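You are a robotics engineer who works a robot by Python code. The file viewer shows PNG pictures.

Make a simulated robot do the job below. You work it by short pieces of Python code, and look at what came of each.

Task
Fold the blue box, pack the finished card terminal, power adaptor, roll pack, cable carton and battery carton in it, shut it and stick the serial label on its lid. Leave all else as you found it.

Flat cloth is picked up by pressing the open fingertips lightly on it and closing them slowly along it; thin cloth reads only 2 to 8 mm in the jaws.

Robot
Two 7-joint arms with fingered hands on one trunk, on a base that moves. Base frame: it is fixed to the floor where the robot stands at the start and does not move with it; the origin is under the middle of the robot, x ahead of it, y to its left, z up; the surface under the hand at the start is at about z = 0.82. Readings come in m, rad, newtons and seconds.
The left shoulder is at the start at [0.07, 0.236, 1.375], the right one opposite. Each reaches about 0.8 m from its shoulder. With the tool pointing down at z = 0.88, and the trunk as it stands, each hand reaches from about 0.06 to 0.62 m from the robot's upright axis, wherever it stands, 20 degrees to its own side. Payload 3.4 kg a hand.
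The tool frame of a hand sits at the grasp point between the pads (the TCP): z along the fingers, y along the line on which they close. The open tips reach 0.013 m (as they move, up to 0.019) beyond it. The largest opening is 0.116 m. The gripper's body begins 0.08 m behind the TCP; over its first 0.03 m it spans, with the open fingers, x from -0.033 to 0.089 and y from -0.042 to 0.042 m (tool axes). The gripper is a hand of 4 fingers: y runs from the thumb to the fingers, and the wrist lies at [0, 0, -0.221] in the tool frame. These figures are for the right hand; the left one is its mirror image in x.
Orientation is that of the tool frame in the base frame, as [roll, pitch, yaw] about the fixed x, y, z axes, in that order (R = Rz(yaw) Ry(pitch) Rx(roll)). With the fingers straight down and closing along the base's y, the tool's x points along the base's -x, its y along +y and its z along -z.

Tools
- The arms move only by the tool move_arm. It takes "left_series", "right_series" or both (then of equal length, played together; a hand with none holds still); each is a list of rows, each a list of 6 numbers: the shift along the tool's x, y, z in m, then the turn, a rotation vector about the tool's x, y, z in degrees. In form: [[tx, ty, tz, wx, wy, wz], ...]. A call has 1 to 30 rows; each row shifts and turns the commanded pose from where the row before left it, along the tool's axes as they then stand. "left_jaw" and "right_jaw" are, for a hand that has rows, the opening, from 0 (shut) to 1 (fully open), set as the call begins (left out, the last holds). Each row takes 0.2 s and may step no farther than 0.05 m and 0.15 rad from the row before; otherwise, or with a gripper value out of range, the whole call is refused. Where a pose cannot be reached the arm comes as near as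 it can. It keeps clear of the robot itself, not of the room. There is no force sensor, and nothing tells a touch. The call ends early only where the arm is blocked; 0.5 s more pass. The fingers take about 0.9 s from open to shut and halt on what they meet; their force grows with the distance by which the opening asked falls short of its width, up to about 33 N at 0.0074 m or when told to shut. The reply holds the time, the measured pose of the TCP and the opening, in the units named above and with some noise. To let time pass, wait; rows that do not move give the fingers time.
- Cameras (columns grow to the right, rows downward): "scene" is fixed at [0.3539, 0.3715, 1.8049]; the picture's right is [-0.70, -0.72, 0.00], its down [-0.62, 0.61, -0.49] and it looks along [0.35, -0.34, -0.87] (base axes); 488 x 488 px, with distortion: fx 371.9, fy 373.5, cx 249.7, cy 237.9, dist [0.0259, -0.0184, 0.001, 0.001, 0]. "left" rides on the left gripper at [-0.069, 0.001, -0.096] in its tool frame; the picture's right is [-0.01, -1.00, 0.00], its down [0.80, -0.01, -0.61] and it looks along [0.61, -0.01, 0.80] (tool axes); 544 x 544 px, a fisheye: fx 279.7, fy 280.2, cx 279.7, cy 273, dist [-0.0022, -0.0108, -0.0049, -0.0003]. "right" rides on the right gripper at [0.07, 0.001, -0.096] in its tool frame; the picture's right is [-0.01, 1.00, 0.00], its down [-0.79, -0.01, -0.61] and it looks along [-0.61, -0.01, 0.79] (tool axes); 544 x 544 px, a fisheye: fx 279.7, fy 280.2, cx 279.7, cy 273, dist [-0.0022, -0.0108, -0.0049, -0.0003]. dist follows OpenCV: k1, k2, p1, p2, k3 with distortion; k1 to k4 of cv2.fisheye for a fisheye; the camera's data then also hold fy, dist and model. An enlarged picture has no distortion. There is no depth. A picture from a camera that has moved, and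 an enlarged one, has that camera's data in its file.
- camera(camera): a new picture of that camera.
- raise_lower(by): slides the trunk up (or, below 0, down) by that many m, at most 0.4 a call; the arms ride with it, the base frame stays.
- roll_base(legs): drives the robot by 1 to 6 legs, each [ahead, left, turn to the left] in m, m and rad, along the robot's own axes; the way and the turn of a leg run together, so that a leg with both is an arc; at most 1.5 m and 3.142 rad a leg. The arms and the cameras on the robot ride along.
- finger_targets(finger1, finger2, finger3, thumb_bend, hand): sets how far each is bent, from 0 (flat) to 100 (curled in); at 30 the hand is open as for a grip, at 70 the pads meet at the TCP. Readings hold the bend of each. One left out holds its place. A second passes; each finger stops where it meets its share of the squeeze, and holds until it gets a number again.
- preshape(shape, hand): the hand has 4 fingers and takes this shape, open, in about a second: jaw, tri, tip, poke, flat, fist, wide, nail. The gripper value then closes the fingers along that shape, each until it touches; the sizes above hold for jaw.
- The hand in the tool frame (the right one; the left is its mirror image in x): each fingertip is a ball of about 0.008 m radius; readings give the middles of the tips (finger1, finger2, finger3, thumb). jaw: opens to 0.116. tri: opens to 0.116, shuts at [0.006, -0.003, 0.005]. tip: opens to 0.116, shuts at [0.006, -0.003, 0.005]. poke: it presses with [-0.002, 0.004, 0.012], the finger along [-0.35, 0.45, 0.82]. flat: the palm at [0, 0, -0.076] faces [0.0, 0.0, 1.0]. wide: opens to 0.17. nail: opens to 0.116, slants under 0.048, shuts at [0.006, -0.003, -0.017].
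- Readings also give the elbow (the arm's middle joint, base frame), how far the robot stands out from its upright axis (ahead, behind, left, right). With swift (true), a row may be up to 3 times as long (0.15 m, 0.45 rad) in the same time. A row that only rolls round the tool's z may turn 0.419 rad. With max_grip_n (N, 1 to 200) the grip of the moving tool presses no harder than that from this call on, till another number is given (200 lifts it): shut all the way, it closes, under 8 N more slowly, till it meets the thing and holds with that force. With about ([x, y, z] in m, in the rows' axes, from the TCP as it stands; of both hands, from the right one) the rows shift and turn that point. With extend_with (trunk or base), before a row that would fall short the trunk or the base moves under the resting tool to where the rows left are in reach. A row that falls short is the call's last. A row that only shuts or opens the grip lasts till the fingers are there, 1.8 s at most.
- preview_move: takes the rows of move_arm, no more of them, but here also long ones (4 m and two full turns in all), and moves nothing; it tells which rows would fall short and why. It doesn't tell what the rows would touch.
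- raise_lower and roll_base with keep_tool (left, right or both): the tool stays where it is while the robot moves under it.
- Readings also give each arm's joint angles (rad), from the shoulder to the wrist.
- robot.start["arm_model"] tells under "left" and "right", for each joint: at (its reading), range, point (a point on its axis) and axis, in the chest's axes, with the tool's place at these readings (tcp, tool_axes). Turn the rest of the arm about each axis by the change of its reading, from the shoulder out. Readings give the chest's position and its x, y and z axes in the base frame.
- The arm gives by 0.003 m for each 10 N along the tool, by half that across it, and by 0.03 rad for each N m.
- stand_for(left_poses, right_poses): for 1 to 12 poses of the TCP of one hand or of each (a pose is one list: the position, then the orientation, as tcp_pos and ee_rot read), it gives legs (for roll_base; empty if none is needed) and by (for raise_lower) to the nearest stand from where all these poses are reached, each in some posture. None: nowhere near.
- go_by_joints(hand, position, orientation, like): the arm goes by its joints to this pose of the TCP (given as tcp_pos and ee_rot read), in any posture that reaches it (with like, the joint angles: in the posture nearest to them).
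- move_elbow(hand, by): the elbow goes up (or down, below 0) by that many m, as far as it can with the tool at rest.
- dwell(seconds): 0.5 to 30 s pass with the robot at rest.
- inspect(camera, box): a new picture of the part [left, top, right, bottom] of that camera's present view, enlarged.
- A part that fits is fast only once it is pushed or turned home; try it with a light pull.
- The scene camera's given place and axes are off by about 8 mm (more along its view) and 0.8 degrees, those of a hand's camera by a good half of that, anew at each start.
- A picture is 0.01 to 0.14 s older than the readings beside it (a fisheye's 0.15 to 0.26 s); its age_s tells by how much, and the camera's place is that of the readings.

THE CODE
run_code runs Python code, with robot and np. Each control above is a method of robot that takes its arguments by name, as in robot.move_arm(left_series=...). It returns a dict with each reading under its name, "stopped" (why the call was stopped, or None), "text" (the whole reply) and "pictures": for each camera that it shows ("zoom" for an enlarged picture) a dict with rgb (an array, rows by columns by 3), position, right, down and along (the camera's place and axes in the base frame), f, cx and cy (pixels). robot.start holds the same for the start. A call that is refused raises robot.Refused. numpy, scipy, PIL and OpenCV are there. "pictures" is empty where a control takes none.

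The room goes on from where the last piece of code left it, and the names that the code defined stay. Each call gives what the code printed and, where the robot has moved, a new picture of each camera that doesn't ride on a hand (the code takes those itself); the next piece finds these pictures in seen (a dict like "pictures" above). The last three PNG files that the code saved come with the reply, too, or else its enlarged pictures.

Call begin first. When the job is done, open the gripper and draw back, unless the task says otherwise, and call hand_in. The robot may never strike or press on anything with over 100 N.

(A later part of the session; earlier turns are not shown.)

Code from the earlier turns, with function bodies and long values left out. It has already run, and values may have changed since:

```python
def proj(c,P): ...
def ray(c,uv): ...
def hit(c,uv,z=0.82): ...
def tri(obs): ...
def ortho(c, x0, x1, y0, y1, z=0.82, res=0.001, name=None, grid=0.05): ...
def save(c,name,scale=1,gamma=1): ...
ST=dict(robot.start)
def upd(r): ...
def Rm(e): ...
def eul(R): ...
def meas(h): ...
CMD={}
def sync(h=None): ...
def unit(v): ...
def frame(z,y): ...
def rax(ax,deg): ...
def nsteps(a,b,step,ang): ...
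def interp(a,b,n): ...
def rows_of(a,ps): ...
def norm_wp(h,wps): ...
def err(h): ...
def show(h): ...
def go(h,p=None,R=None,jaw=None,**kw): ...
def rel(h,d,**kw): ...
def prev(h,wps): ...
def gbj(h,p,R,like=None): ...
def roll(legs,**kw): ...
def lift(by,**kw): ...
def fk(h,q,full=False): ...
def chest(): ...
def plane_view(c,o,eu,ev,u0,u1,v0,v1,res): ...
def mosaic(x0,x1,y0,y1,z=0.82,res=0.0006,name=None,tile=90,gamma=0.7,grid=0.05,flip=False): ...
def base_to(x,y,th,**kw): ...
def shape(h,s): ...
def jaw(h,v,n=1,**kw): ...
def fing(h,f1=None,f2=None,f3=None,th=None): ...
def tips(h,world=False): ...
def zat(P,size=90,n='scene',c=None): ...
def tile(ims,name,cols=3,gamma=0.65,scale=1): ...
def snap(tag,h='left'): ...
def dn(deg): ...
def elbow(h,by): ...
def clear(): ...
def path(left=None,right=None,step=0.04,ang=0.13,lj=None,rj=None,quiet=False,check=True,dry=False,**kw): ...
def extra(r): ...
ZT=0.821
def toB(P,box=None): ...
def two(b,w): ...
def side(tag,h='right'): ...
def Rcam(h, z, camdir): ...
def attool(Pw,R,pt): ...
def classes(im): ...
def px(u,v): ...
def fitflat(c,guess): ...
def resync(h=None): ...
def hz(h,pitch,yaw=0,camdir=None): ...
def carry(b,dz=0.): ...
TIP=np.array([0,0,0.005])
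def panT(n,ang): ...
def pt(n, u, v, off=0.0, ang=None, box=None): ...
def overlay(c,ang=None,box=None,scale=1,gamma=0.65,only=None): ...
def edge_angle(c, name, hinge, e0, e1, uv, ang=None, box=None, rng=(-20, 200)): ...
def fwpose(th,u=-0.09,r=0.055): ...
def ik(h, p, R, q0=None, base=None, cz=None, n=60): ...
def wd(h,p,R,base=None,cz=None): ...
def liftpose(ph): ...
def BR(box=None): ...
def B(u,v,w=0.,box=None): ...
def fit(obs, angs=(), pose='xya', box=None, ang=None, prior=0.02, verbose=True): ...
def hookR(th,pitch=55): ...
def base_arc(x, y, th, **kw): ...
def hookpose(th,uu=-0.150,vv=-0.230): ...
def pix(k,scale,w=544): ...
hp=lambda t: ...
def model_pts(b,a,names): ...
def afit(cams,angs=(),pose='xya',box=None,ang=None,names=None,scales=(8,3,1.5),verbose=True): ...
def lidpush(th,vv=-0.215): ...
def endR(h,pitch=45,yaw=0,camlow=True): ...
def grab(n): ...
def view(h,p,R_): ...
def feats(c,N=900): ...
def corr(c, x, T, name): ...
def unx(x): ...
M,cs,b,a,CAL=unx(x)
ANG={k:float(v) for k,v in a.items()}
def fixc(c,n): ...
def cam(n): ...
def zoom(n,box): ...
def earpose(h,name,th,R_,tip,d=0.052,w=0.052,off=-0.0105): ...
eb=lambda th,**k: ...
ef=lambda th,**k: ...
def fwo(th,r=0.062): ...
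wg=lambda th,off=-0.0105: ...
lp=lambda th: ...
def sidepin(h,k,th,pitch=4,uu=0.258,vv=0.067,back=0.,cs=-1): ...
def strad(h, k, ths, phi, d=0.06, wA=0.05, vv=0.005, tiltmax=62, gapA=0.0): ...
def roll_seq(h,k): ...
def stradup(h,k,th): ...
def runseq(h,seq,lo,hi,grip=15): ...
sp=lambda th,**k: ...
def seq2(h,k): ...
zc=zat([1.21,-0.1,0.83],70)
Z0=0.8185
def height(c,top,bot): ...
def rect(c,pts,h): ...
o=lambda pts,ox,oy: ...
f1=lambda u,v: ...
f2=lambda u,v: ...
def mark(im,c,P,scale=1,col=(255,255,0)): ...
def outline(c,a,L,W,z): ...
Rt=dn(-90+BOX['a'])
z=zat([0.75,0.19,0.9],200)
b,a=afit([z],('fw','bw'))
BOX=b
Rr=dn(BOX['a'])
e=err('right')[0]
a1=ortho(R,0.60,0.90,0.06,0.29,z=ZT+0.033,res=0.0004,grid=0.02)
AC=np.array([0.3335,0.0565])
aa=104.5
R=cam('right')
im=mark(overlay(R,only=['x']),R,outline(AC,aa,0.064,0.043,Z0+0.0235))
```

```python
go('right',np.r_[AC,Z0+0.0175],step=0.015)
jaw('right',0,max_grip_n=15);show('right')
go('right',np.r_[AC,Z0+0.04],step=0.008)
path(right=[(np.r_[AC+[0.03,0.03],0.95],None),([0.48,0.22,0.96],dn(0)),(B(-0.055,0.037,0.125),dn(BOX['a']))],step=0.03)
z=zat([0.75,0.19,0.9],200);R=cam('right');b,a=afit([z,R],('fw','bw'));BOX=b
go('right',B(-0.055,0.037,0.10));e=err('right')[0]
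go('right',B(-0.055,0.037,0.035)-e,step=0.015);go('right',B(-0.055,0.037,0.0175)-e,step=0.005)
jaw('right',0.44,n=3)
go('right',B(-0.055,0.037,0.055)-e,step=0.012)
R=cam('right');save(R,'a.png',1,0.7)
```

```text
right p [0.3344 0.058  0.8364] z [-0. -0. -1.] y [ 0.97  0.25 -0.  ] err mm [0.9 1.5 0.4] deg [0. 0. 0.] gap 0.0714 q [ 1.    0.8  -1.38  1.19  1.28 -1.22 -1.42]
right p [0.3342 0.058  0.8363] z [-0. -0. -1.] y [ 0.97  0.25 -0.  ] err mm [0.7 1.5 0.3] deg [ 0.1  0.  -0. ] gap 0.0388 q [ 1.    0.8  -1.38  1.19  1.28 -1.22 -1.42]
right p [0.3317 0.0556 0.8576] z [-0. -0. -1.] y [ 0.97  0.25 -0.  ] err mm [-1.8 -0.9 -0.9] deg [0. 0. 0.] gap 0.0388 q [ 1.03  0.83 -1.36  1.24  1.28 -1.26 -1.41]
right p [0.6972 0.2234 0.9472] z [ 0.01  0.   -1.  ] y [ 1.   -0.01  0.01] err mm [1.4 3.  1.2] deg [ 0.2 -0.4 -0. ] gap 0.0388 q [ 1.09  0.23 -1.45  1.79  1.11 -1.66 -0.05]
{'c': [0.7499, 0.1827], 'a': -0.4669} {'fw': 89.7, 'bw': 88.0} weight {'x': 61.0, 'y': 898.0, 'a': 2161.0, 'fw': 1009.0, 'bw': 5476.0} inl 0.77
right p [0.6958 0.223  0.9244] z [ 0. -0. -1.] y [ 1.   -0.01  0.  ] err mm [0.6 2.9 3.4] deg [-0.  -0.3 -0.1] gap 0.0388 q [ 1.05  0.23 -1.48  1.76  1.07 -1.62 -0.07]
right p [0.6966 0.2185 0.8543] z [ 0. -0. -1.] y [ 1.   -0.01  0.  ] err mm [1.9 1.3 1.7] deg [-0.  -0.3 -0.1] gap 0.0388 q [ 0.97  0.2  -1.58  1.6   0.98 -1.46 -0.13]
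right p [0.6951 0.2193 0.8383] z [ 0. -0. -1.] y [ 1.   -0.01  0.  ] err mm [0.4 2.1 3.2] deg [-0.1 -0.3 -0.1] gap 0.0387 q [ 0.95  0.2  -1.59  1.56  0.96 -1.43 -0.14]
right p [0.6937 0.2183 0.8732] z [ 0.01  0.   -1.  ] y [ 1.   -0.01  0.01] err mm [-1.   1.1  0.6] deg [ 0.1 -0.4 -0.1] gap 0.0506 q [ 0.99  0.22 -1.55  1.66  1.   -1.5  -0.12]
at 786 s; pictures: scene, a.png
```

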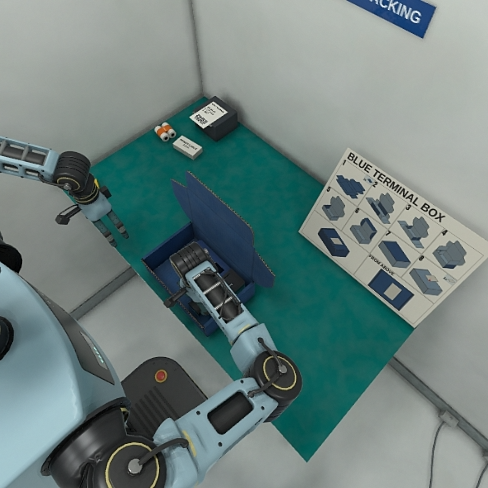

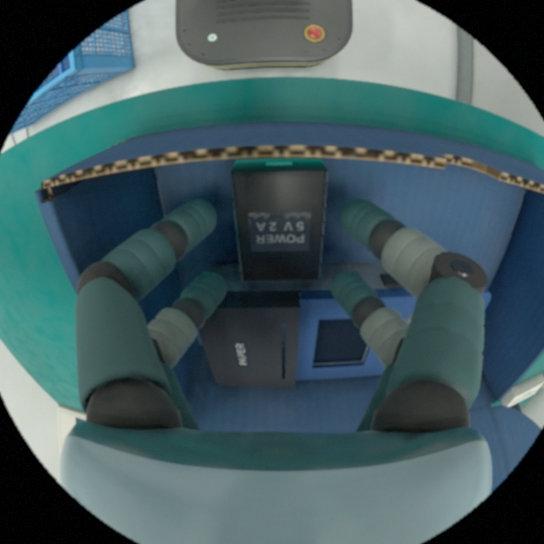

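```python
go('right',B(0.034,0.037,0.06),jaw=0.75);e=err('right')[0]
go('right',B(0.034,0.037,0.0185)-e,step=0.012)
go('right',B(-0.0095,0.037,0.0185)-e,step=0.005);print(toB(tips('right',True)))
path(right=[(B(0.0,0.037,0.02)-e,None),(B(0.0,0.037,0.13),None)],step=0.015)
R=cam('right');a1=ortho(R,0.60,0.90,0.06,0.29,z=ZT+0.0235,res=0.0004,grid=0.02);save(a1,'a.png',1,0.7)
go('right',[0.50,0.28,0.97])
for bs_,cz in(((0.86,0.50,-np.pi/2),1.25),((0.88,0.52,np.radians(-85)),1.25),((0.9,0.52,np.radians(-75)),1.25)):
    for Rr_ in(rax([0,1,0],-10)@rax([1,0,0],-20)@dn(-96),rax([1,0,0],-25)@dn(174)):
        P=np.array([1.275,-0.105,0.838]);print(Rr_[:,2],wd('left',P,Rr_,bs_,cz),ik('left',P,Rr_,q0=[0.6,0.5,-0.8,1,0.8,-1.3,0.3],base=bs_,cz=cz))
```

```text
right p [0.784  0.2198 0.8825] z [ 0.  0. -1.] y [ 1.   -0.01  0.  ] err mm [-0.2  0.4  1.5] deg [ 0.2 -0.2  0.1] gap 0.0852 q [ 1.02 -0.11 -1.56  1.33  1.02 -1.51 -0.11]
right p [0.7858 0.2208 0.8393] z [ 0.01  0.   -1.  ] y [ 1.   -0.01  0.01] err mm [1.3 1.8 1.3] deg [ 0.1 -0.3  0.1] gap 0.0852 q [ 0.96 -0.13 -1.6   1.22  0.97 -1.42 -0.15]
right p [0.7404 0.2199 0.8382] z [ 0.01 -0.   -1.  ] y [ 1.   -0.01  0.01] err mm [-0.6  0.6  0.2] deg [-0.1 -0.4  0.1] gap 0.0852 q [ 0.95  0.04 -1.6   1.42  0.96 -1.43 -0.13]
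[[ 0.041   0.0555  0.0124]
 [ 0.0415  0.0178  0.0124]
 [-0.0609  0.0178  0.0136]
 [-0.0619  0.0563  0.0125]]
right p [0.7498 0.2211 0.9537] z [ 0.01 -0.   -1.  ] y [ 1.   -0.01  0.01] err mm [-0.4  1.4  2.7] deg [-0.1 -0.4  0.1] gap 0.0852 q [ 1.1   0.04 -1.46  1.61  1.1  -1.66 -0.04]
right p [0.5    0.281  0.9682] z [ 0.01 -0.   -1.  ] y [ 1.   -0.01  0.01] err mm [ 0.   1.  -1.8] deg [-0.1 -0.5  0.1] gap 0.0852 q [ 1.01  1.03 -1.38  2.43  1.16 -1.58 -0.19]
[ 0.1632 -0.342  -0.9254] 0.526 (array([ 0.7331,  0.7095, -0.7602,  1.0684,  0.7242, -1.1169,  0.0812]), np.float64(0.0001509485284026086), array([1.259 , 0.2694, 1.1007]))
[ 0.     -0.4226 -0.9063] 0.524 (array([ 0.7778,  0.852 , -0.9434,  1.0899,  1.0716, -0.9015, -1.5163]), np.float64(0.00018757870603426245), array([1.2864, 0.2818, 1.1216]))
[ 0.1632 -0.342  -0.9254] 0.557 (array([ 0.9129,  0.4447, -0.8328,  0.7691,  0.6695, -1.0777,  0.005 ]), np.float64(1.8161514503709434e-05), array([1.2377, 0.2682, 1.1094]))
[ 0.     -0.4226 -0.9063] 0.551 (array([ 0.9273,  0.5834, -0.9937,  0.8329,  1.0255, -0.9167, -1.5971]), np.float64(3.264049191103563e-05), array([1.2686, 0.2828, 1.1183]))
[ 0.1632 -0.342  -0.9254] 0.591 (array([ 1.1918, -0.0733, -1.0208,  0.0349,  0.8231, -0.8405, -0.2086]), np.float64(0.012844653845278893), array([1.2037, 0.2698, 1.1424]))
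[ 0.     -0.4226 -0.9063] 0.583 (array([ 1.1403,  0.0685, -1.0028,  0.1985,  1.0586, -0.817 , -1.8802]), np.float64(0.0026889480336046018), array([1.2063, 0.2672, 1.1502]))
at 795 s; pictures: scene, a.png
```

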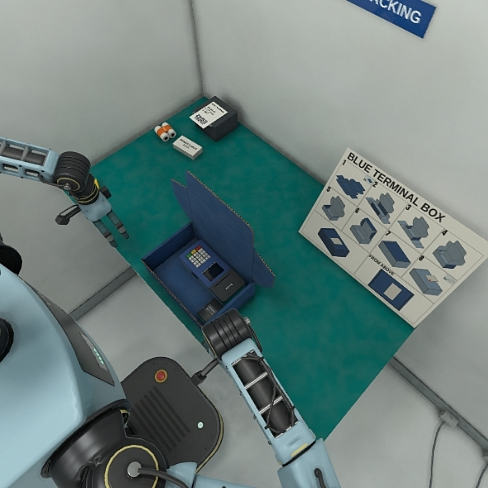

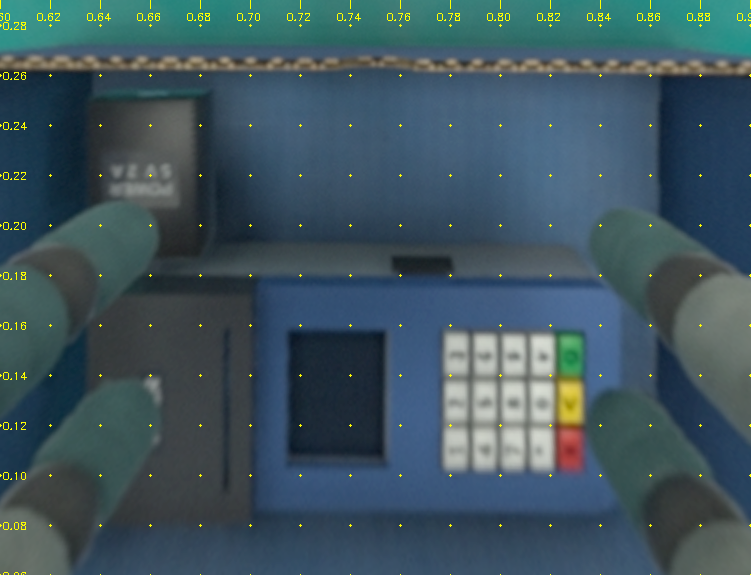

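```python
go('right',[0.36,0.26,0.97])
base_to(0.66,0.92,-np.pi/2)
Rq=rax([1,0,0],-18)@dn(180)
P=np.array([1.0,0.42,0.97]);q,e,el=ik('left',P,Rq,q0=[0.5,0.25,-0.2,1.3,0.2,-1.5,-0.9]);print(q,e,el)
gbj('left',P,Rq,like=q);print(ST['left_elbow'],ST['stands out'])
```

```text
right p [0.3605 0.2618 0.9708] z [ 0.01  0.   -1.  ] y [ 1.   -0.01  0.01] err mm [0.5 1.8 0.8] deg [ 0.1 -0.4  0.1] gap 0.0852 q [ 0.98  1.54 -1.3   2.37  1.32 -1.35 -0.71]
base [0.6554, 0.9206, -1.568] stopped None out [0.368, 0.263, 0.578, 0.574]
[ 0.2601  0.5589 -0.0273  1.8512  0.5664 -1.7419 -1.4008] 6.318265657195851e-06 [1.036  0.7664 1.061 ]
left p [1.0003 0.4206 0.9704] z [ 0.   -0.31 -0.95] y [-1.  0. -0.] err mm [0.3 0.6 0.4] deg [-0.  -0.3 -0. ] gap 0.1042 q [ 0.25  0.59 -0.04  1.86  0.59 -1.73 -1.38]
[1.0428, 0.7703, 1.0651] [0.533, 0.263, 0.456, 0.574]
at 804 s; pictures: scene
```

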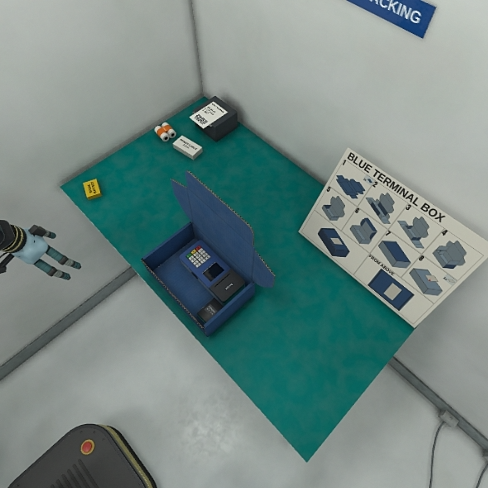

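```python
go('right',[0.20,0.66,0.99])
elbow('left',-0.02)
base_to(0.85,0.85,-np.pi/2);print(clear())
base_to(0.86,0.50,-np.pi/2);print(clear(),ST['left_elbow'],ST['left_tcp_pos'],ST['right_tcp_pos'])
def safe(h,wps,step=0.02,ang=0.1,minc=0.035,**kw):
    # small moves, with the elbow's room to the end wall checked after each
    ps=[];cur=CMD[h]
    for w in norm_wp(h,wps): ps+=interp(cur,w,nsteps(cur,w,step*2,ang*2));cur=w
    for p_ in ps:
        path(**{h:[p_]},step=step,ang=ang,quiet=True,**kw);kw.pop('lj',None)
        if h=='left' and 1.36-(ST['left_elbow'][0]+0.075)<minc: elbow('left',-0.02)
    show(h);print('clear',clear(),'elbow',ST[h+'_elbow'])
lift(-0.045)
L=cam('left');a1=ortho(L,1.08,1.38,-0.25,0.0,z=Z0+0.02,res=0.0004,grid=0.02);tile([a1,L],'a.png',2,0.7)
```

```text
right p [0.1987 0.6581 0.9876] z [ 0.01  0.   -1.  ] y [ 1.   -0.    0.01] err mm [-1.3 -1.9 -2.4] deg [ 0.1 -0.2  0.1] gap 0.0852 q [ 1.26  2.05 -1.59  2.26  1.5  -1.25 -1.35]
left elbow [1.0119, 0.7632, 1.0467] None [0.534, 0.263, 0.418, 0.549] [ 0.26  0.45  0.05  1.86  0.47 -1.79 -1.49]
base [0.849, 0.8552, -1.561] stopped None out [0.533, 0.263, 0.418, 0.549]
0.093
base [0.8584, 0.5095, -1.569] stopped None out [0.532, 0.263, 0.419, 0.548]
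0.083 [1.2126, 0.3503, 1.0483] [1.1988, 0.0062, 0.9707] [0.3994, 0.2489, 0.9887]
chest [0.8544, 0.508, 1.2329] None [-0.74, 0.2]
at 813 s; pictures: scene, a.png
```

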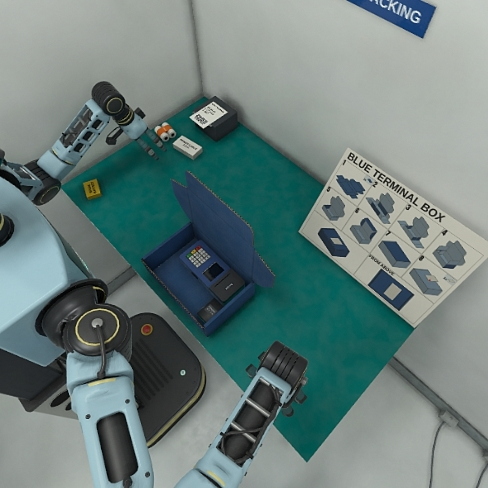

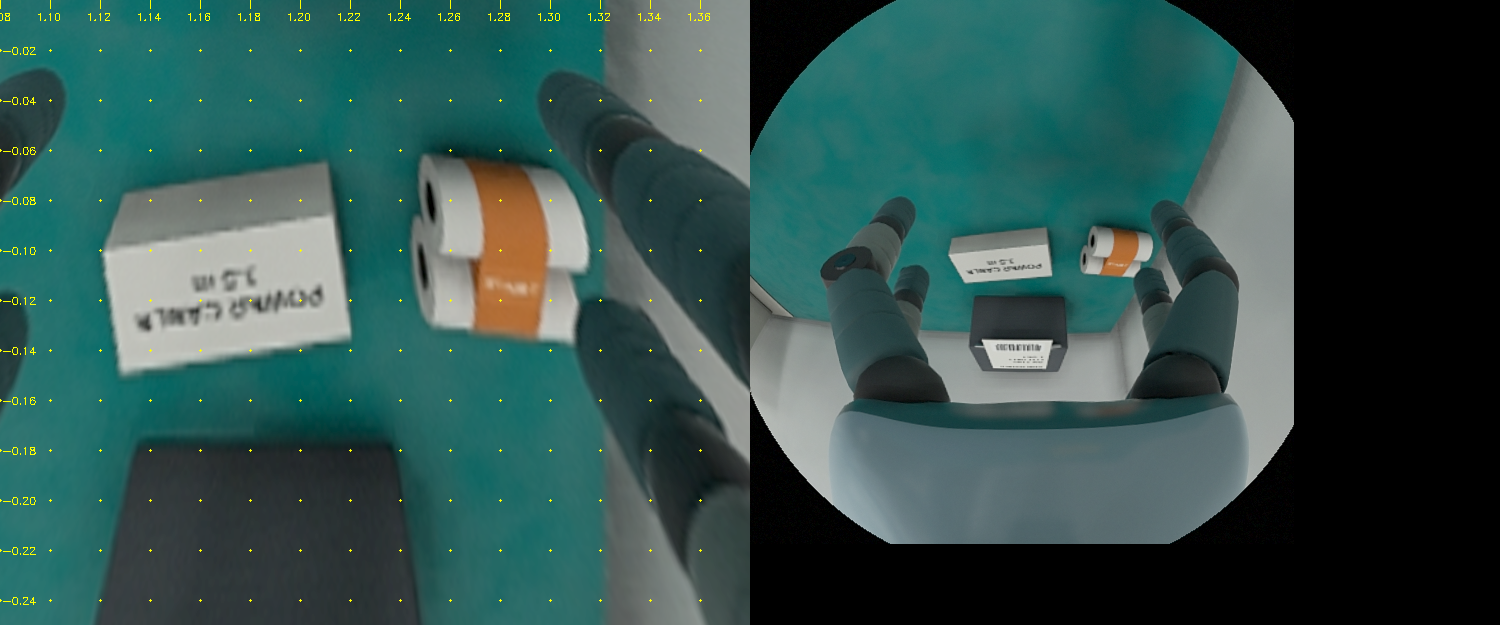

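```python
RC=np.array([1.2790,-0.1045]);ra_=-6
Rr_=rax([0,0,1],ra_)@rax([1,0,0],-12)@dn(180)
safe('left',[(attool(np.r_[RC+[-0.01,0.01],0.895],Rr_,TIP),Rr_)],lj=0.6);resync('left')
L=cam('left');zl=zat(np.r_[RC,0.835],150,'left',L)
im=overlay(zl,only=['x']);e=np.array([np.cos(np.radians(ra_)),np.sin(np.radians(ra_))]);n=np.array([-e[1],e[0]])
def rollpts(RC,Lr=0.057,r=0.01425):
    return [np.r_[RC+s*Lr/2*e+(t*r+r*np.cos(a))*n,Z0+r+r*np.sin(a)] for s in(-1,1) for t in(-1,1) for a in np.linspace(0,6.28,18)]
tile([mark(im,zl,rollpts(RC)),L,mark(overlay(zc,only=['x']),zc,rollpts(RC))],'a.png',3,0.8,0.95)
```

```text
WALL clearance 0.033
WALL clearance 0.017
left p [ 1.2689 -0.0943  0.8995] z [-0.02 -0.21 -0.98] y [-0.99  0.1   0.  ] err mm [-0.2 -0.8 -0.4] deg [ 0.   0.1 -0. ] gap 0.0689 q [ 0.76  0.48 -0.11  1.02  0.49 -1.59 -1.83]
clear 0.017 elbow [1.2162, 0.2498, 1.0775]
at 818 s; pictures: scene, a.png
```

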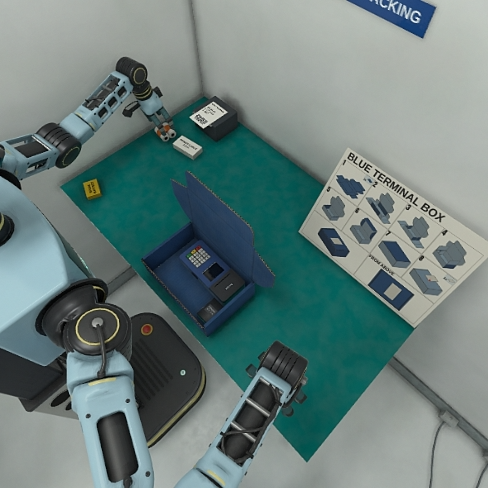

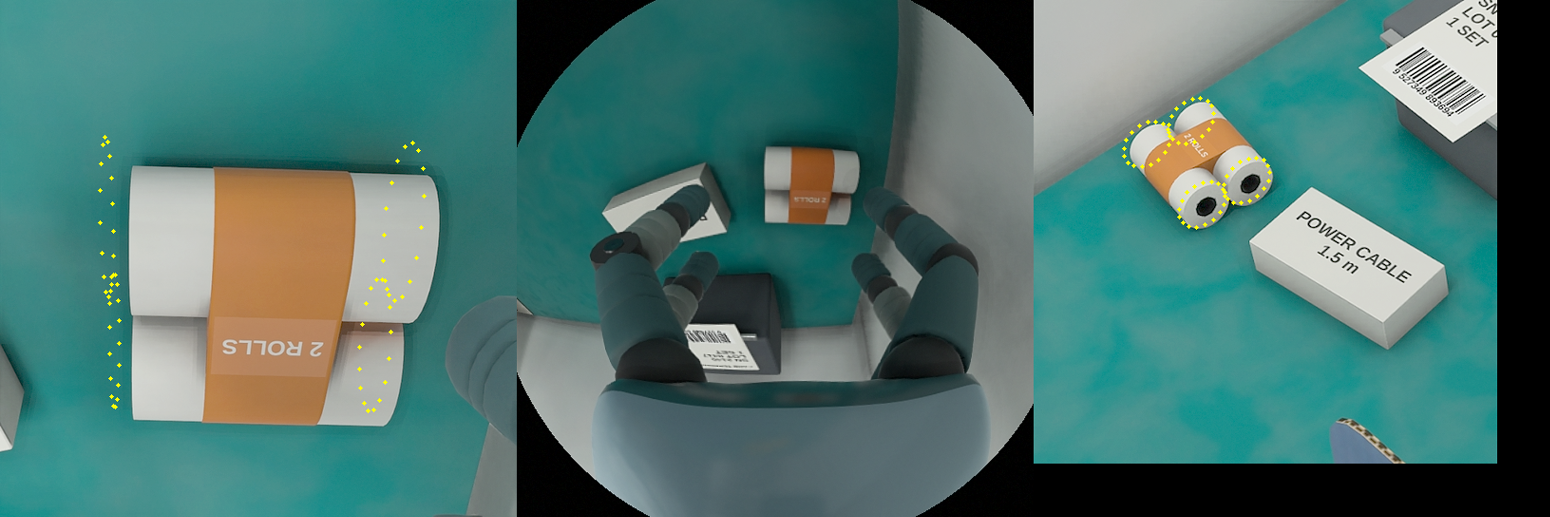

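```python
RC=np.array([1.2825,-0.1085])
Rr_=rax([0,0,1],ra_)@rax([0,1,0],-7)@rax([1,0,0],-7)@dn(180);print(Rr_[:,2])
go('left',attool(np.r_[RC+[-0.008,0.003],0.875],Rr_,TIP),Rr_,step=0.01,ang=0.05,jaw=0.58);print(clear(),ST['left_elbow'])
if clear()>0.012:
    go('left',attool(np.r_[RC+[-0.002,0],0.86],Rr_,TIP),Rr_,step=0.006);print(clear())
L=cam('left');zl=zat(np.r_[RC,0.835],220,'left',L);print(tips('left',True))
tile([mark(overlay(zl,only=['x']),zl,rollpts(RC)),L],'a.png',2,0.8,1)
```

```text
[ 0.1076 -0.1338 -0.9851]
left p [ 1.2741 -0.104   0.8772] z [ 0.11 -0.13 -0.98] y [-0.99  0.11 -0.12] err mm [ 0.1  0.8 -2.7] deg [-0.  -0.1 -0.2] gap 0.0678 q [ 0.87  0.43 -0.23  0.82  0.37 -1.52 -1.82]
WALL clearance 0.016
0.016 [1.1993, 0.2311, 1.0939]
left p [ 1.281  -0.1064  0.8615] z [ 0.11 -0.13 -0.99] y [-0.99  0.11 -0.12] err mm [ 1.   1.4 -3.4] deg [ 0.2 -0.1 -0.2] gap 0.0678 q [ 0.91  0.42 -0.24  0.7   0.36 -1.44 -1.85]
WALL clearance 0.009
0.009
[[ 1.2426 -0.0835  0.849 ]
 [ 1.2376 -0.1215  0.8537]
 [ 1.3206 -0.1297  0.8644]
 [ 1.3247 -0.0932  0.8591]]
at 820 s; pictures: scene, a.png
```

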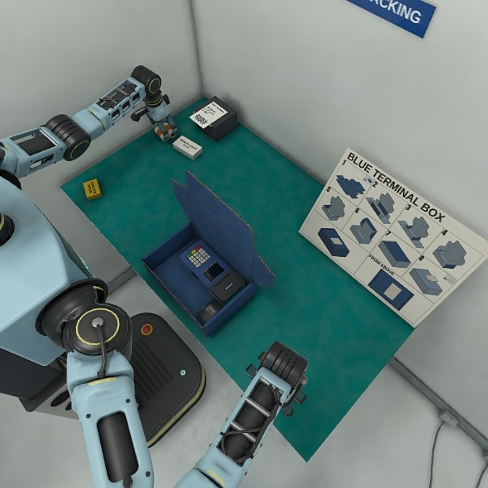

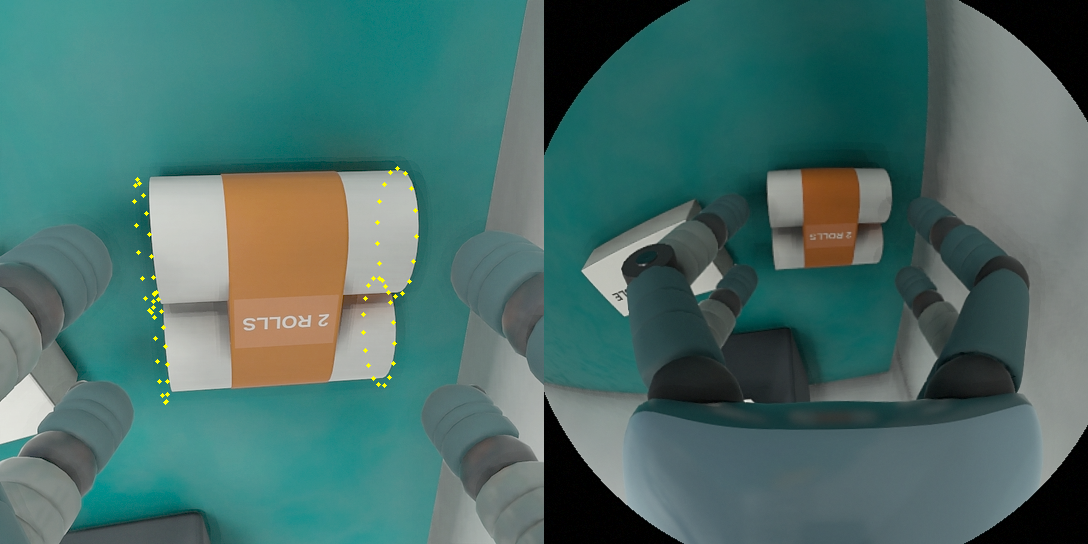

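```python
e0=err('left')[0]
go('left',attool(np.r_[1.2822,-0.1078,Z0+0.0172],Rr_,TIP)-e0*[1,1,0.7],Rr_,step=0.006);print(tips('left',True))
jaw('left',0,max_grip_n=14);show('left');print(clear())
rel('left',[-0.003,0,0.02],step=0.006)
rel('left',[-0.03,0.02,0.05],step=0.015)
L=cam('left');save(L,'a.png',1,0.7)
```

```text
left p [ 1.28   -0.1068  0.8405] z [ 0.11 -0.13 -0.98] y [-0.99  0.11 -0.13] err mm [-0.6  1.8 -2.5] deg [ 0.  -0.2 -0.3] gap 0.0678 q [ 0.93  0.39 -0.25  0.6   0.35 -1.36 -1.86]
WALL clearance 0.009
[[ 1.2416 -0.0839  0.8279]
 [ 1.2366 -0.1219  0.8327]
 [ 1.3195 -0.1301  0.8435]
 [ 1.3237 -0.0936  0.8381]]
left p [ 1.2802 -0.1069  0.8404] z [ 0.11 -0.13 -0.98] y [-0.99  0.11 -0.13] err mm [-0.4  1.7 -2.6] deg [ 0.  -0.2 -0.3] gap 0.0512 q [ 0.93  0.39 -0.25  0.6   0.35 -1.36 -1.86]
0.012
left p [ 1.2767 -0.1065  0.8603] z [ 0.11 -0.13 -0.98] y [-0.99  0.11 -0.13] err mm [-0.9  2.1 -2.7] deg [ 0.  -0.3 -0.3] gap 0.051 q [ 0.9   0.41 -0.25  0.72  0.36 -1.45 -1.84]
WALL clearance 0.016
left p [ 1.2472 -0.0871  0.9134] z [ 0.11 -0.14 -0.98] y [-0.99  0.11 -0.13] err mm [-0.4  1.5  0.4] deg [-0.1 -0.2 -0.3] gap 0.051 q [ 0.78  0.45 -0.22  1.1   0.38 -1.7  -1.73]
at 825 s; pictures: scene, a.png
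```

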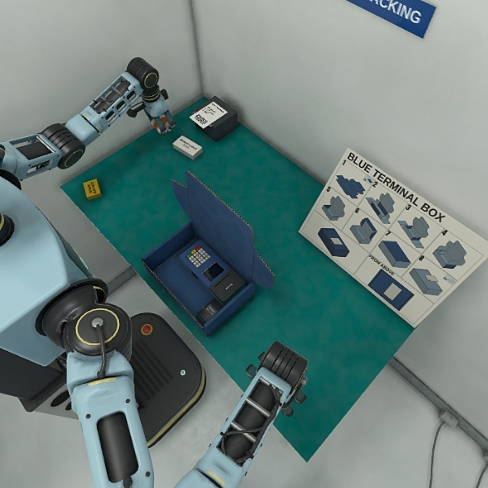

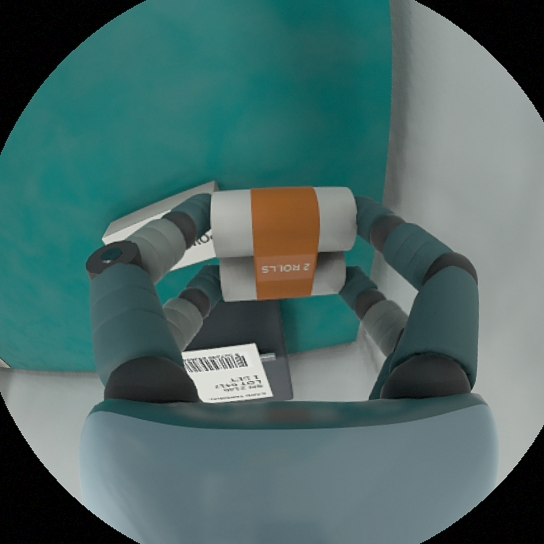

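```python
lift(0.05)
base_to(0.67,0.60,-np.pi/2);show('left')
Rp=rax([0,0,1],BOX['a'])@rax([1,0,0],-6)@dn(180)
safe('left',[([1.04,0.21,0.97],Rp),(B(0.15,0.035,0.14),Rp),(B(-0.012,0.035,0.115),Rp)]);resync('left')
L=cam('left');z=zat([0.75,0.19,0.9],200);b,a=afit([z,L],('fw','bw'));BOX=b
tile([overlay(L,a,b),z],'a.png',2,0.8,1)
```

```text
chest [0.8551, 0.5092, 1.2841] None [-0.79, 0.15]
base [0.6668, 0.598, -1.565] stopped None out [0.629, 0.263, 0.458, 0.547]
left p [1.0623 0.0025 0.9629] z [ 0.11 -0.13 -0.98] y [-0.99  0.1  -0.12] err mm [0. 0. 0.] deg [0. 0. 0.] gap 0.051 q [ 0.78  0.44 -0.2   1.1   0.37 -1.7  -1.74]
left p [0.7393 0.2192 0.9373] z [ 0.   -0.1  -0.99] y [-1.    0.01 -0.  ] err mm [1.1 1.4 1.3] deg [ 0.1 -0.1 -0.1] gap 0.051 q [ 0.55  0.44 -0.97  2.05  0.65 -1.88 -0.46]
clear 0.292 elbow [0.9983, 0.38, 1.0739]
{'c': [0.7497, 0.1826], 'a': -0.4414} {'fw': 90.0, 'bw': 88.0} weight {'x': 66.0, 'y': 864.0, 'a': 2169.0, 'fw': 1076.0, 'bw': 5275.0} inl 0.73
at 843 s; pictures: scene, a.png
```

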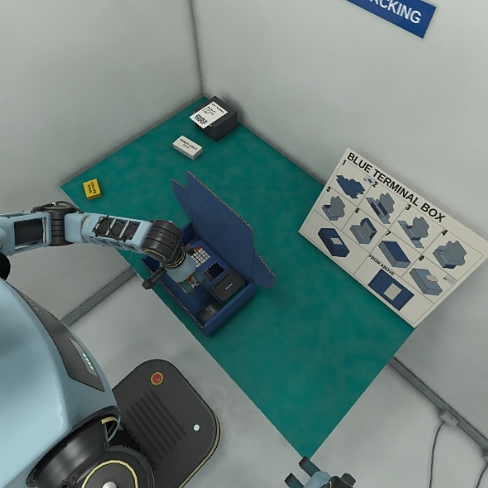

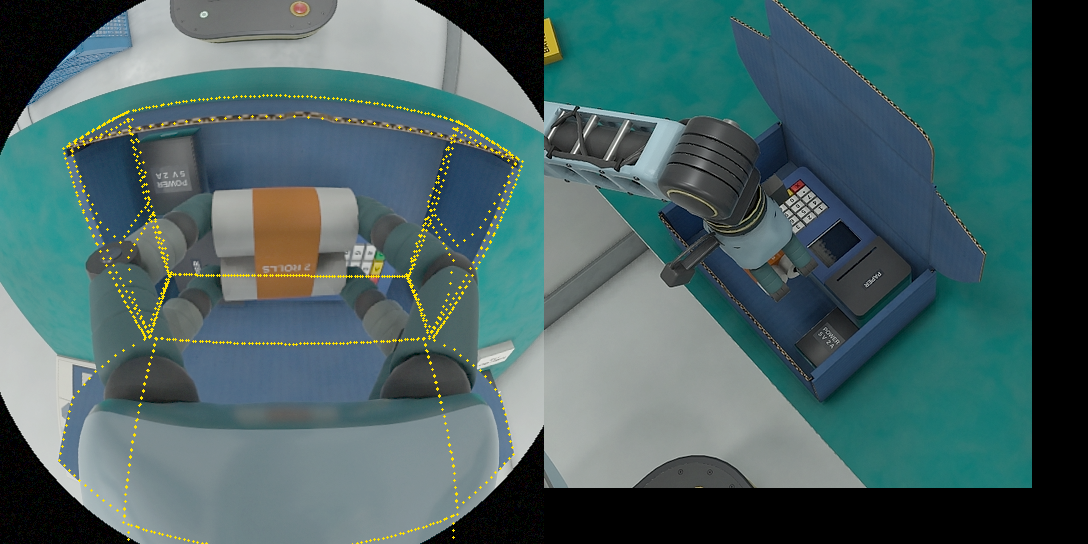

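```python
import inspect as _i
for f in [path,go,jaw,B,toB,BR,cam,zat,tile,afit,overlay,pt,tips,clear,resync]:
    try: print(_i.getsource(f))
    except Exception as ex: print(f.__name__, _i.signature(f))
show()
print(BOX,ANG)
cs=cam('scene'); cl=cam('left')
tile([cs['rgb'],cl['rgb']],'a.png',2)
```

```text
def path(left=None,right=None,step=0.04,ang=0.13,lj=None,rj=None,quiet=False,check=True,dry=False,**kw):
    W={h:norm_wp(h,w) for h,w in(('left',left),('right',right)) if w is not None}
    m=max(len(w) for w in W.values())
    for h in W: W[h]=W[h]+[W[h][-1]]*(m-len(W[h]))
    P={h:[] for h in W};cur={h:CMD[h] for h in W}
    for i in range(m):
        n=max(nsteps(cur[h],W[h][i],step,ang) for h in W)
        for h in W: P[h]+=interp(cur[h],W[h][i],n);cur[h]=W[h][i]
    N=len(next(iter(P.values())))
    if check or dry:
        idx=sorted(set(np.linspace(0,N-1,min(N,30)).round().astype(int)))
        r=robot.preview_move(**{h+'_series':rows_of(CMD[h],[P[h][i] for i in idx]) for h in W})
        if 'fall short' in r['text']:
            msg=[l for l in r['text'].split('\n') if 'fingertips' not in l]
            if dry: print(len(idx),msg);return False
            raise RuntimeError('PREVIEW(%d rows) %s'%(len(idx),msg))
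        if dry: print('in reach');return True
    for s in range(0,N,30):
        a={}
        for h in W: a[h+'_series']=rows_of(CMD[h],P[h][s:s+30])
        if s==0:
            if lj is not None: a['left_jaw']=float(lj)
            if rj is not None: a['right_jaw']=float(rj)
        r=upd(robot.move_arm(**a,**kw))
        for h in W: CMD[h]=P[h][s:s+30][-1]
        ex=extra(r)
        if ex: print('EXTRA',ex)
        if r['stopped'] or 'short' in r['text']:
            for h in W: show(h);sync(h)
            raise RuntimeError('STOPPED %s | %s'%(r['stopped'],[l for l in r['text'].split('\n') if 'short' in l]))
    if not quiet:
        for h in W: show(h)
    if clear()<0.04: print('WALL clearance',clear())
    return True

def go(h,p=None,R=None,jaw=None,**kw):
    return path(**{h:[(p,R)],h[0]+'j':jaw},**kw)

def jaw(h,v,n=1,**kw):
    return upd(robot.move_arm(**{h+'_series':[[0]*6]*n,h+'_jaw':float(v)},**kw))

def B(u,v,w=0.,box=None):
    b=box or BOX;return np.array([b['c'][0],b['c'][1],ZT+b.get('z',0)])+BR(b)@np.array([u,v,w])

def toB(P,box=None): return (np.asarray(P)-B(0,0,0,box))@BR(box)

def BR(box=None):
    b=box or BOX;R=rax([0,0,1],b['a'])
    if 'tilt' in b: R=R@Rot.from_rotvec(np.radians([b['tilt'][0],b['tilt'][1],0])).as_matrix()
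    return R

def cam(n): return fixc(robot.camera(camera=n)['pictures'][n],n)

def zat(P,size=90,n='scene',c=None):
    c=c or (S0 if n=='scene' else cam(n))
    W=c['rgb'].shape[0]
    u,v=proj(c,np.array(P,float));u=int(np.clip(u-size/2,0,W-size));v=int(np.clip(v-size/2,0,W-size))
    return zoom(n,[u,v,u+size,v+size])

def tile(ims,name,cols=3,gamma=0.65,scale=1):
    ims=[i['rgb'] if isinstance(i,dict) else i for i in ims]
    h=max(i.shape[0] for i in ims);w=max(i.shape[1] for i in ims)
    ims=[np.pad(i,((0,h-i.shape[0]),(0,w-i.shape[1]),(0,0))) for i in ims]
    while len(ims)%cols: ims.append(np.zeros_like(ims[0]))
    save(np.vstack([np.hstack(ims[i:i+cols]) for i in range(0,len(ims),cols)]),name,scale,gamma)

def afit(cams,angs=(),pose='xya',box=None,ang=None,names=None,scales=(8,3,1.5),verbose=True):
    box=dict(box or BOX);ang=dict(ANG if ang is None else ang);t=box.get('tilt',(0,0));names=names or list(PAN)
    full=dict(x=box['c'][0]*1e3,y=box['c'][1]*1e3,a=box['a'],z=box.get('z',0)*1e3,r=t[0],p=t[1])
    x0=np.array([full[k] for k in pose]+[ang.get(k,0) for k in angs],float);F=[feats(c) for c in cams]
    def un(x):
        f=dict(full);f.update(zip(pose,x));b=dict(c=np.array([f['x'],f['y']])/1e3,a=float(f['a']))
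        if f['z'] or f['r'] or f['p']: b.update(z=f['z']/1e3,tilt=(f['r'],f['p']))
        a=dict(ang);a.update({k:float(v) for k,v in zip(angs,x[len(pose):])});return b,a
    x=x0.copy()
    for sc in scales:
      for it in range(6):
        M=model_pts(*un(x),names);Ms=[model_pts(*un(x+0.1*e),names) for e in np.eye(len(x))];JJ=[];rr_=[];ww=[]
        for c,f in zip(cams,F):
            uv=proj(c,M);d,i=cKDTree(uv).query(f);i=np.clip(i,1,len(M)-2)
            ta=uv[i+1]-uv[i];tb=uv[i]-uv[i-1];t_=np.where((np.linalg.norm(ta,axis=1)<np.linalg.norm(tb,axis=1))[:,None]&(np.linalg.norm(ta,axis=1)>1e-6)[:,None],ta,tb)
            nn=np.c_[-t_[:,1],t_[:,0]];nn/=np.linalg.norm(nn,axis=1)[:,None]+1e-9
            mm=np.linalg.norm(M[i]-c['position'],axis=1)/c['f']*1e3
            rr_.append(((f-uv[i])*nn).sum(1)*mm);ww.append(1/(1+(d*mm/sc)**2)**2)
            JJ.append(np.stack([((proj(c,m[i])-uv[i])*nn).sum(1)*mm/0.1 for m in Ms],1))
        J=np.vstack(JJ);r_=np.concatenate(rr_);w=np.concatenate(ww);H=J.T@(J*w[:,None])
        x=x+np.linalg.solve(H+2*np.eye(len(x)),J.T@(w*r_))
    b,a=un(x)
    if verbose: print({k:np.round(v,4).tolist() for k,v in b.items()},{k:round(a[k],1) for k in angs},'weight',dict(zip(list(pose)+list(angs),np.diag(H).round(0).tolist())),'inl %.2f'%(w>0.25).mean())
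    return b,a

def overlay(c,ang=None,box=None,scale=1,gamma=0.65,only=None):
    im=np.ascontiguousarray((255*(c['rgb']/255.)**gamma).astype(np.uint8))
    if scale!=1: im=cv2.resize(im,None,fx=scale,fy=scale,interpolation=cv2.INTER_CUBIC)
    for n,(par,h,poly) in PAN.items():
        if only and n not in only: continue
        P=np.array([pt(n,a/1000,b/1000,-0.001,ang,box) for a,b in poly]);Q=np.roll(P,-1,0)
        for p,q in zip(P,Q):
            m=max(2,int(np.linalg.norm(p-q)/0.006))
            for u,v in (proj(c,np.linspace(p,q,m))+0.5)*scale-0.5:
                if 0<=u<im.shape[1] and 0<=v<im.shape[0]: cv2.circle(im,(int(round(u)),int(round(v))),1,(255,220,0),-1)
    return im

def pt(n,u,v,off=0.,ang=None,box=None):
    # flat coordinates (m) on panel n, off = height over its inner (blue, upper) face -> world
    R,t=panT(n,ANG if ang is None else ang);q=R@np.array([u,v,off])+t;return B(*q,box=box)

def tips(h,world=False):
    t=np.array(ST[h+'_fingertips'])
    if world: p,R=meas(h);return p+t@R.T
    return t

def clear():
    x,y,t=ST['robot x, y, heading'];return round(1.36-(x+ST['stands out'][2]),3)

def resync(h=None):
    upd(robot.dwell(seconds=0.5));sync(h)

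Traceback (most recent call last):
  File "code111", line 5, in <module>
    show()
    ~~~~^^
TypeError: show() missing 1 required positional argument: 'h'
at 843 s; pictures: none, as the robot has not moved
```

```python
show('left');show('right')
print(BOX,ANG)
cs=cam('scene'); cl=cam('left')
tile([cs['rgb'],cl['rgb']],'a.png',2)
z=zat(B(0,0,0.04),130)
save(z['rgb'],'b.png',1,0.65)
print(toB(meas('left')[0]))
```

```text
left p [0.739  0.2191 0.9373] z [-0.   -0.1  -0.99] y [-1.    0.01 -0.  ] err mm [0. 0. 0.] deg [0. 0. 0.] gap 0.051 q [ 0.55  0.44 -0.97  2.05  0.65 -1.88 -0.46]
right p [0.2106 0.3337 0.9927] z [ 0.01  0.   -1.  ] y [ 1.   -0.    0.01] err mm [-1.9  0.5 -0.5] deg [-0.  -0.1 -0. ] gap 0.0852 q [ 1.26  2.05 -1.59  2.26  1.5  -1.25 -1.34]
{'c': array([0.7497, 0.1826]), 'a': -0.44137379586834813} {'fw': 91, 'bw': 87.5, 'ebm': 94, 'efm': 92, 'lid': 0, 'ebp': 95.5, 'efp': 96.5, 'sidep': 90, 'stripp': 90, 'inp': 90, 'sidem': 90, 'stripm': 90, 'inm': 90}
[-0.011   0.0364  0.1163]
at 843 s; pictures: a.png, b.png
```

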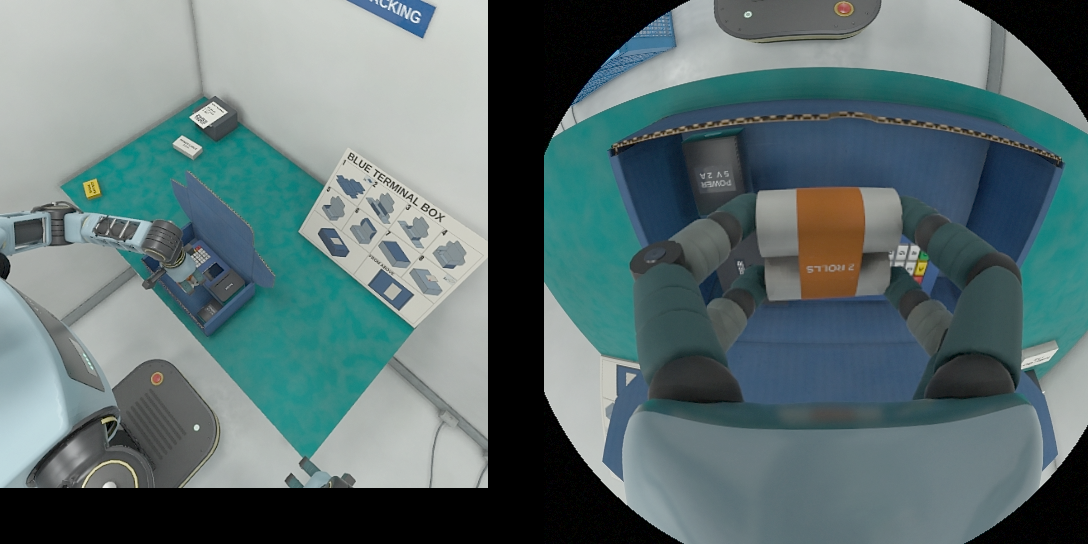

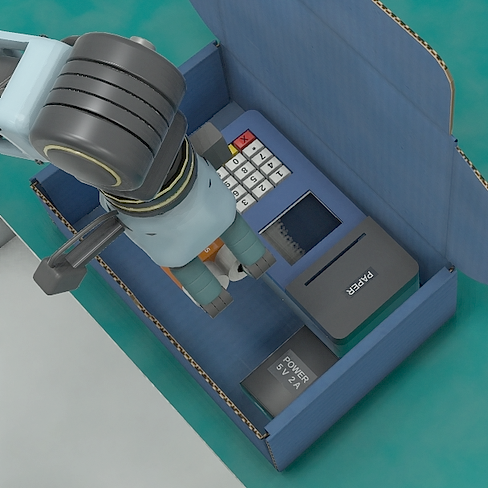

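```python
go('left',B(-0.012,0.036,0.06),Rp,step=0.02)
cl=cam('left');z=zat(B(0,0.02,0.04),110)
tile([z['rgb'],cl['rgb']],'a.png',2)
print(toB(meas('left')[0]),toB(tips('left',True)))
```

```text
left p [0.7384 0.2181 0.8824] z [-0.   -0.1  -0.99] y [-1.    0.01 -0.  ] err mm [ 0.4 -0.6  1.4] deg [ 0.1 -0.  -0.1] gap 0.051 q [ 0.49  0.46 -1.03  1.94  0.57 -1.73 -0.49]
[-0.0116  0.0354  0.0614] [[-0.0451  0.0542  0.0551]
 [-0.0448  0.0157  0.0581]
 [ 0.0217  0.0159  0.0581]
 [ 0.0219  0.0537  0.0557]]
at 844 s; pictures: scene, a.png
```

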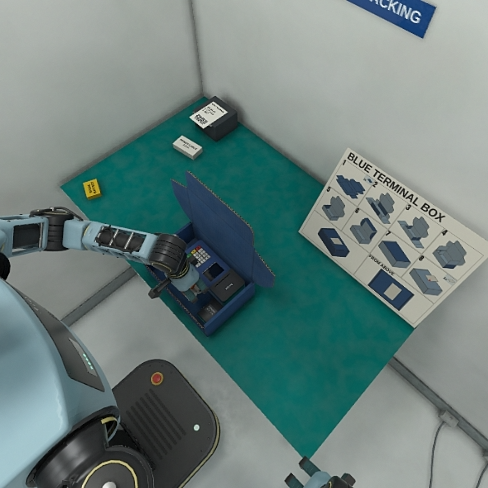

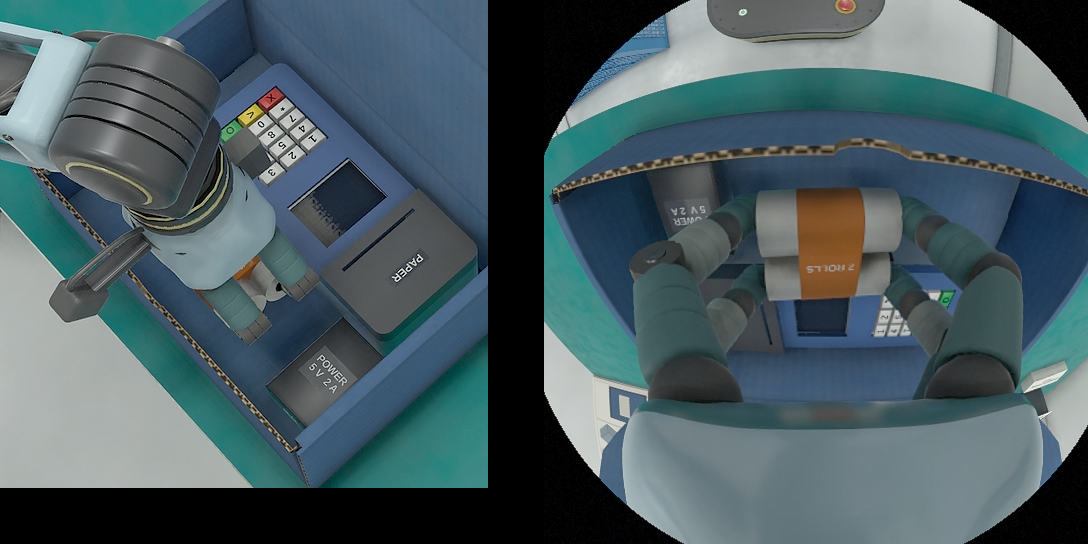

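```python
go('left',B(-0.012,0.036,0.032),Rp,step=0.012)
go('left',B(-0.012,0.036,0.021),Rp,step=0.004)
print(toB(meas('left')[0]))
jaw('left',0.53,3)
show('left')
cl=cam('left');z=zat(B(0,0.02,0.04),110)
tile([z['rgb'],cl['rgb']],'a.png',2)
print(toB(meas('left')[0]),toB(tips('left',True)))
```

```text
left p [0.7362 0.2185 0.8514] z [-0.   -0.1  -0.99] y [-1.    0.01 -0.  ] err mm [-1.8 -0.2 -1.6] deg [ 0.1 -0.  -0.1] gap 0.051 q [ 0.47  0.45 -1.06  1.86  0.53 -1.64 -0.51]
left p [0.7367 0.2166 0.845 ] z [ 0.01 -0.11 -0.99] y [-1.    0.01 -0.01] err mm [-1.3 -2.1  3. ] deg [-0.2 -0.4 -0.2] gap 0.051 q [ 0.46  0.44 -1.07  1.84  0.52 -1.62 -0.51]
[-0.0133  0.0339  0.024 ]
left p [0.7369 0.2192 0.8408] z [-0.   -0.1  -0.99] y [-1.    0.01 -0.  ] err mm [-1.1  0.5 -1.2] deg [ 0.  -0.  -0.2] gap 0.0603 q [ 0.46  0.44 -1.07  1.84  0.52 -1.61 -0.51]
[-0.0131  0.0365  0.0198] [[-0.0507  0.0551  0.0141]
 [-0.0512  0.0168  0.0172]
 [ 0.0266  0.0166  0.0181]
 [ 0.0246  0.0548  0.0149]]
at 847 s; pictures: scene, a.png
```

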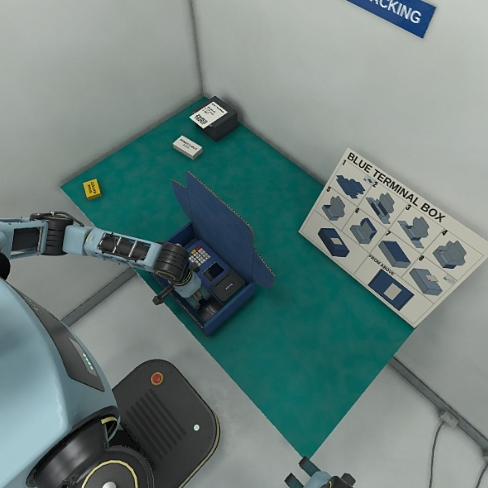

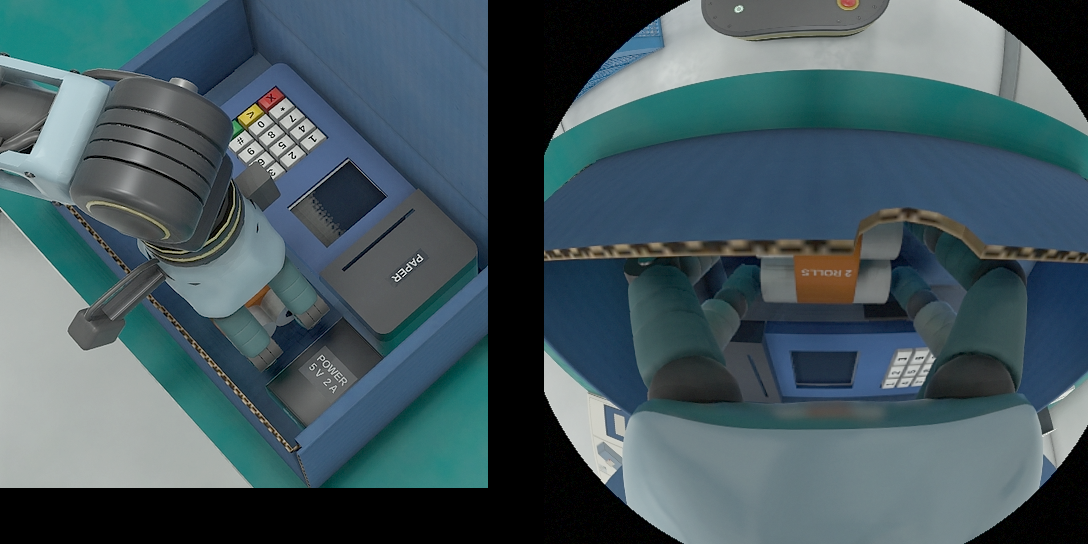

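```python
go('left',B(-0.012,0.036,0.05),Rp,step=0.01,quiet=True)
go('left',B(-0.012,0.036,0.13),Rp,step=0.03)
cl=cam('left')
go('left',B(0.06,0.05,0.16),Rp,step=0.03)
cl2=cam('left');z=zat(B(0,0.02,0.04),110)
tile([z['rgb'],cl['rgb'],cl2['rgb']],'a.png',3)
```

```text
left p [0.735  0.2164 0.9489] z [-0.   -0.1  -0.99] y [-1.    0.01  0.  ] err mm [-3.  -2.3 -2.1] deg [ 0.   0.  -0.2] gap 0.0604 q [ 0.62  0.45 -1.    2.05  0.71 -1.88 -0.42]
left p [0.8089 0.2327 0.9805] z [-0.   -0.1  -0.99] y [-1.    0.01  0.  ] err mm [-1.2  0.6 -0.5] deg [-0.   0.  -0.3] gap 0.0604 q [ 0.68  0.78 -0.96  2.26  0.94 -1.82 -0.4 ]
at 851 s; pictures: scene, a.png
```

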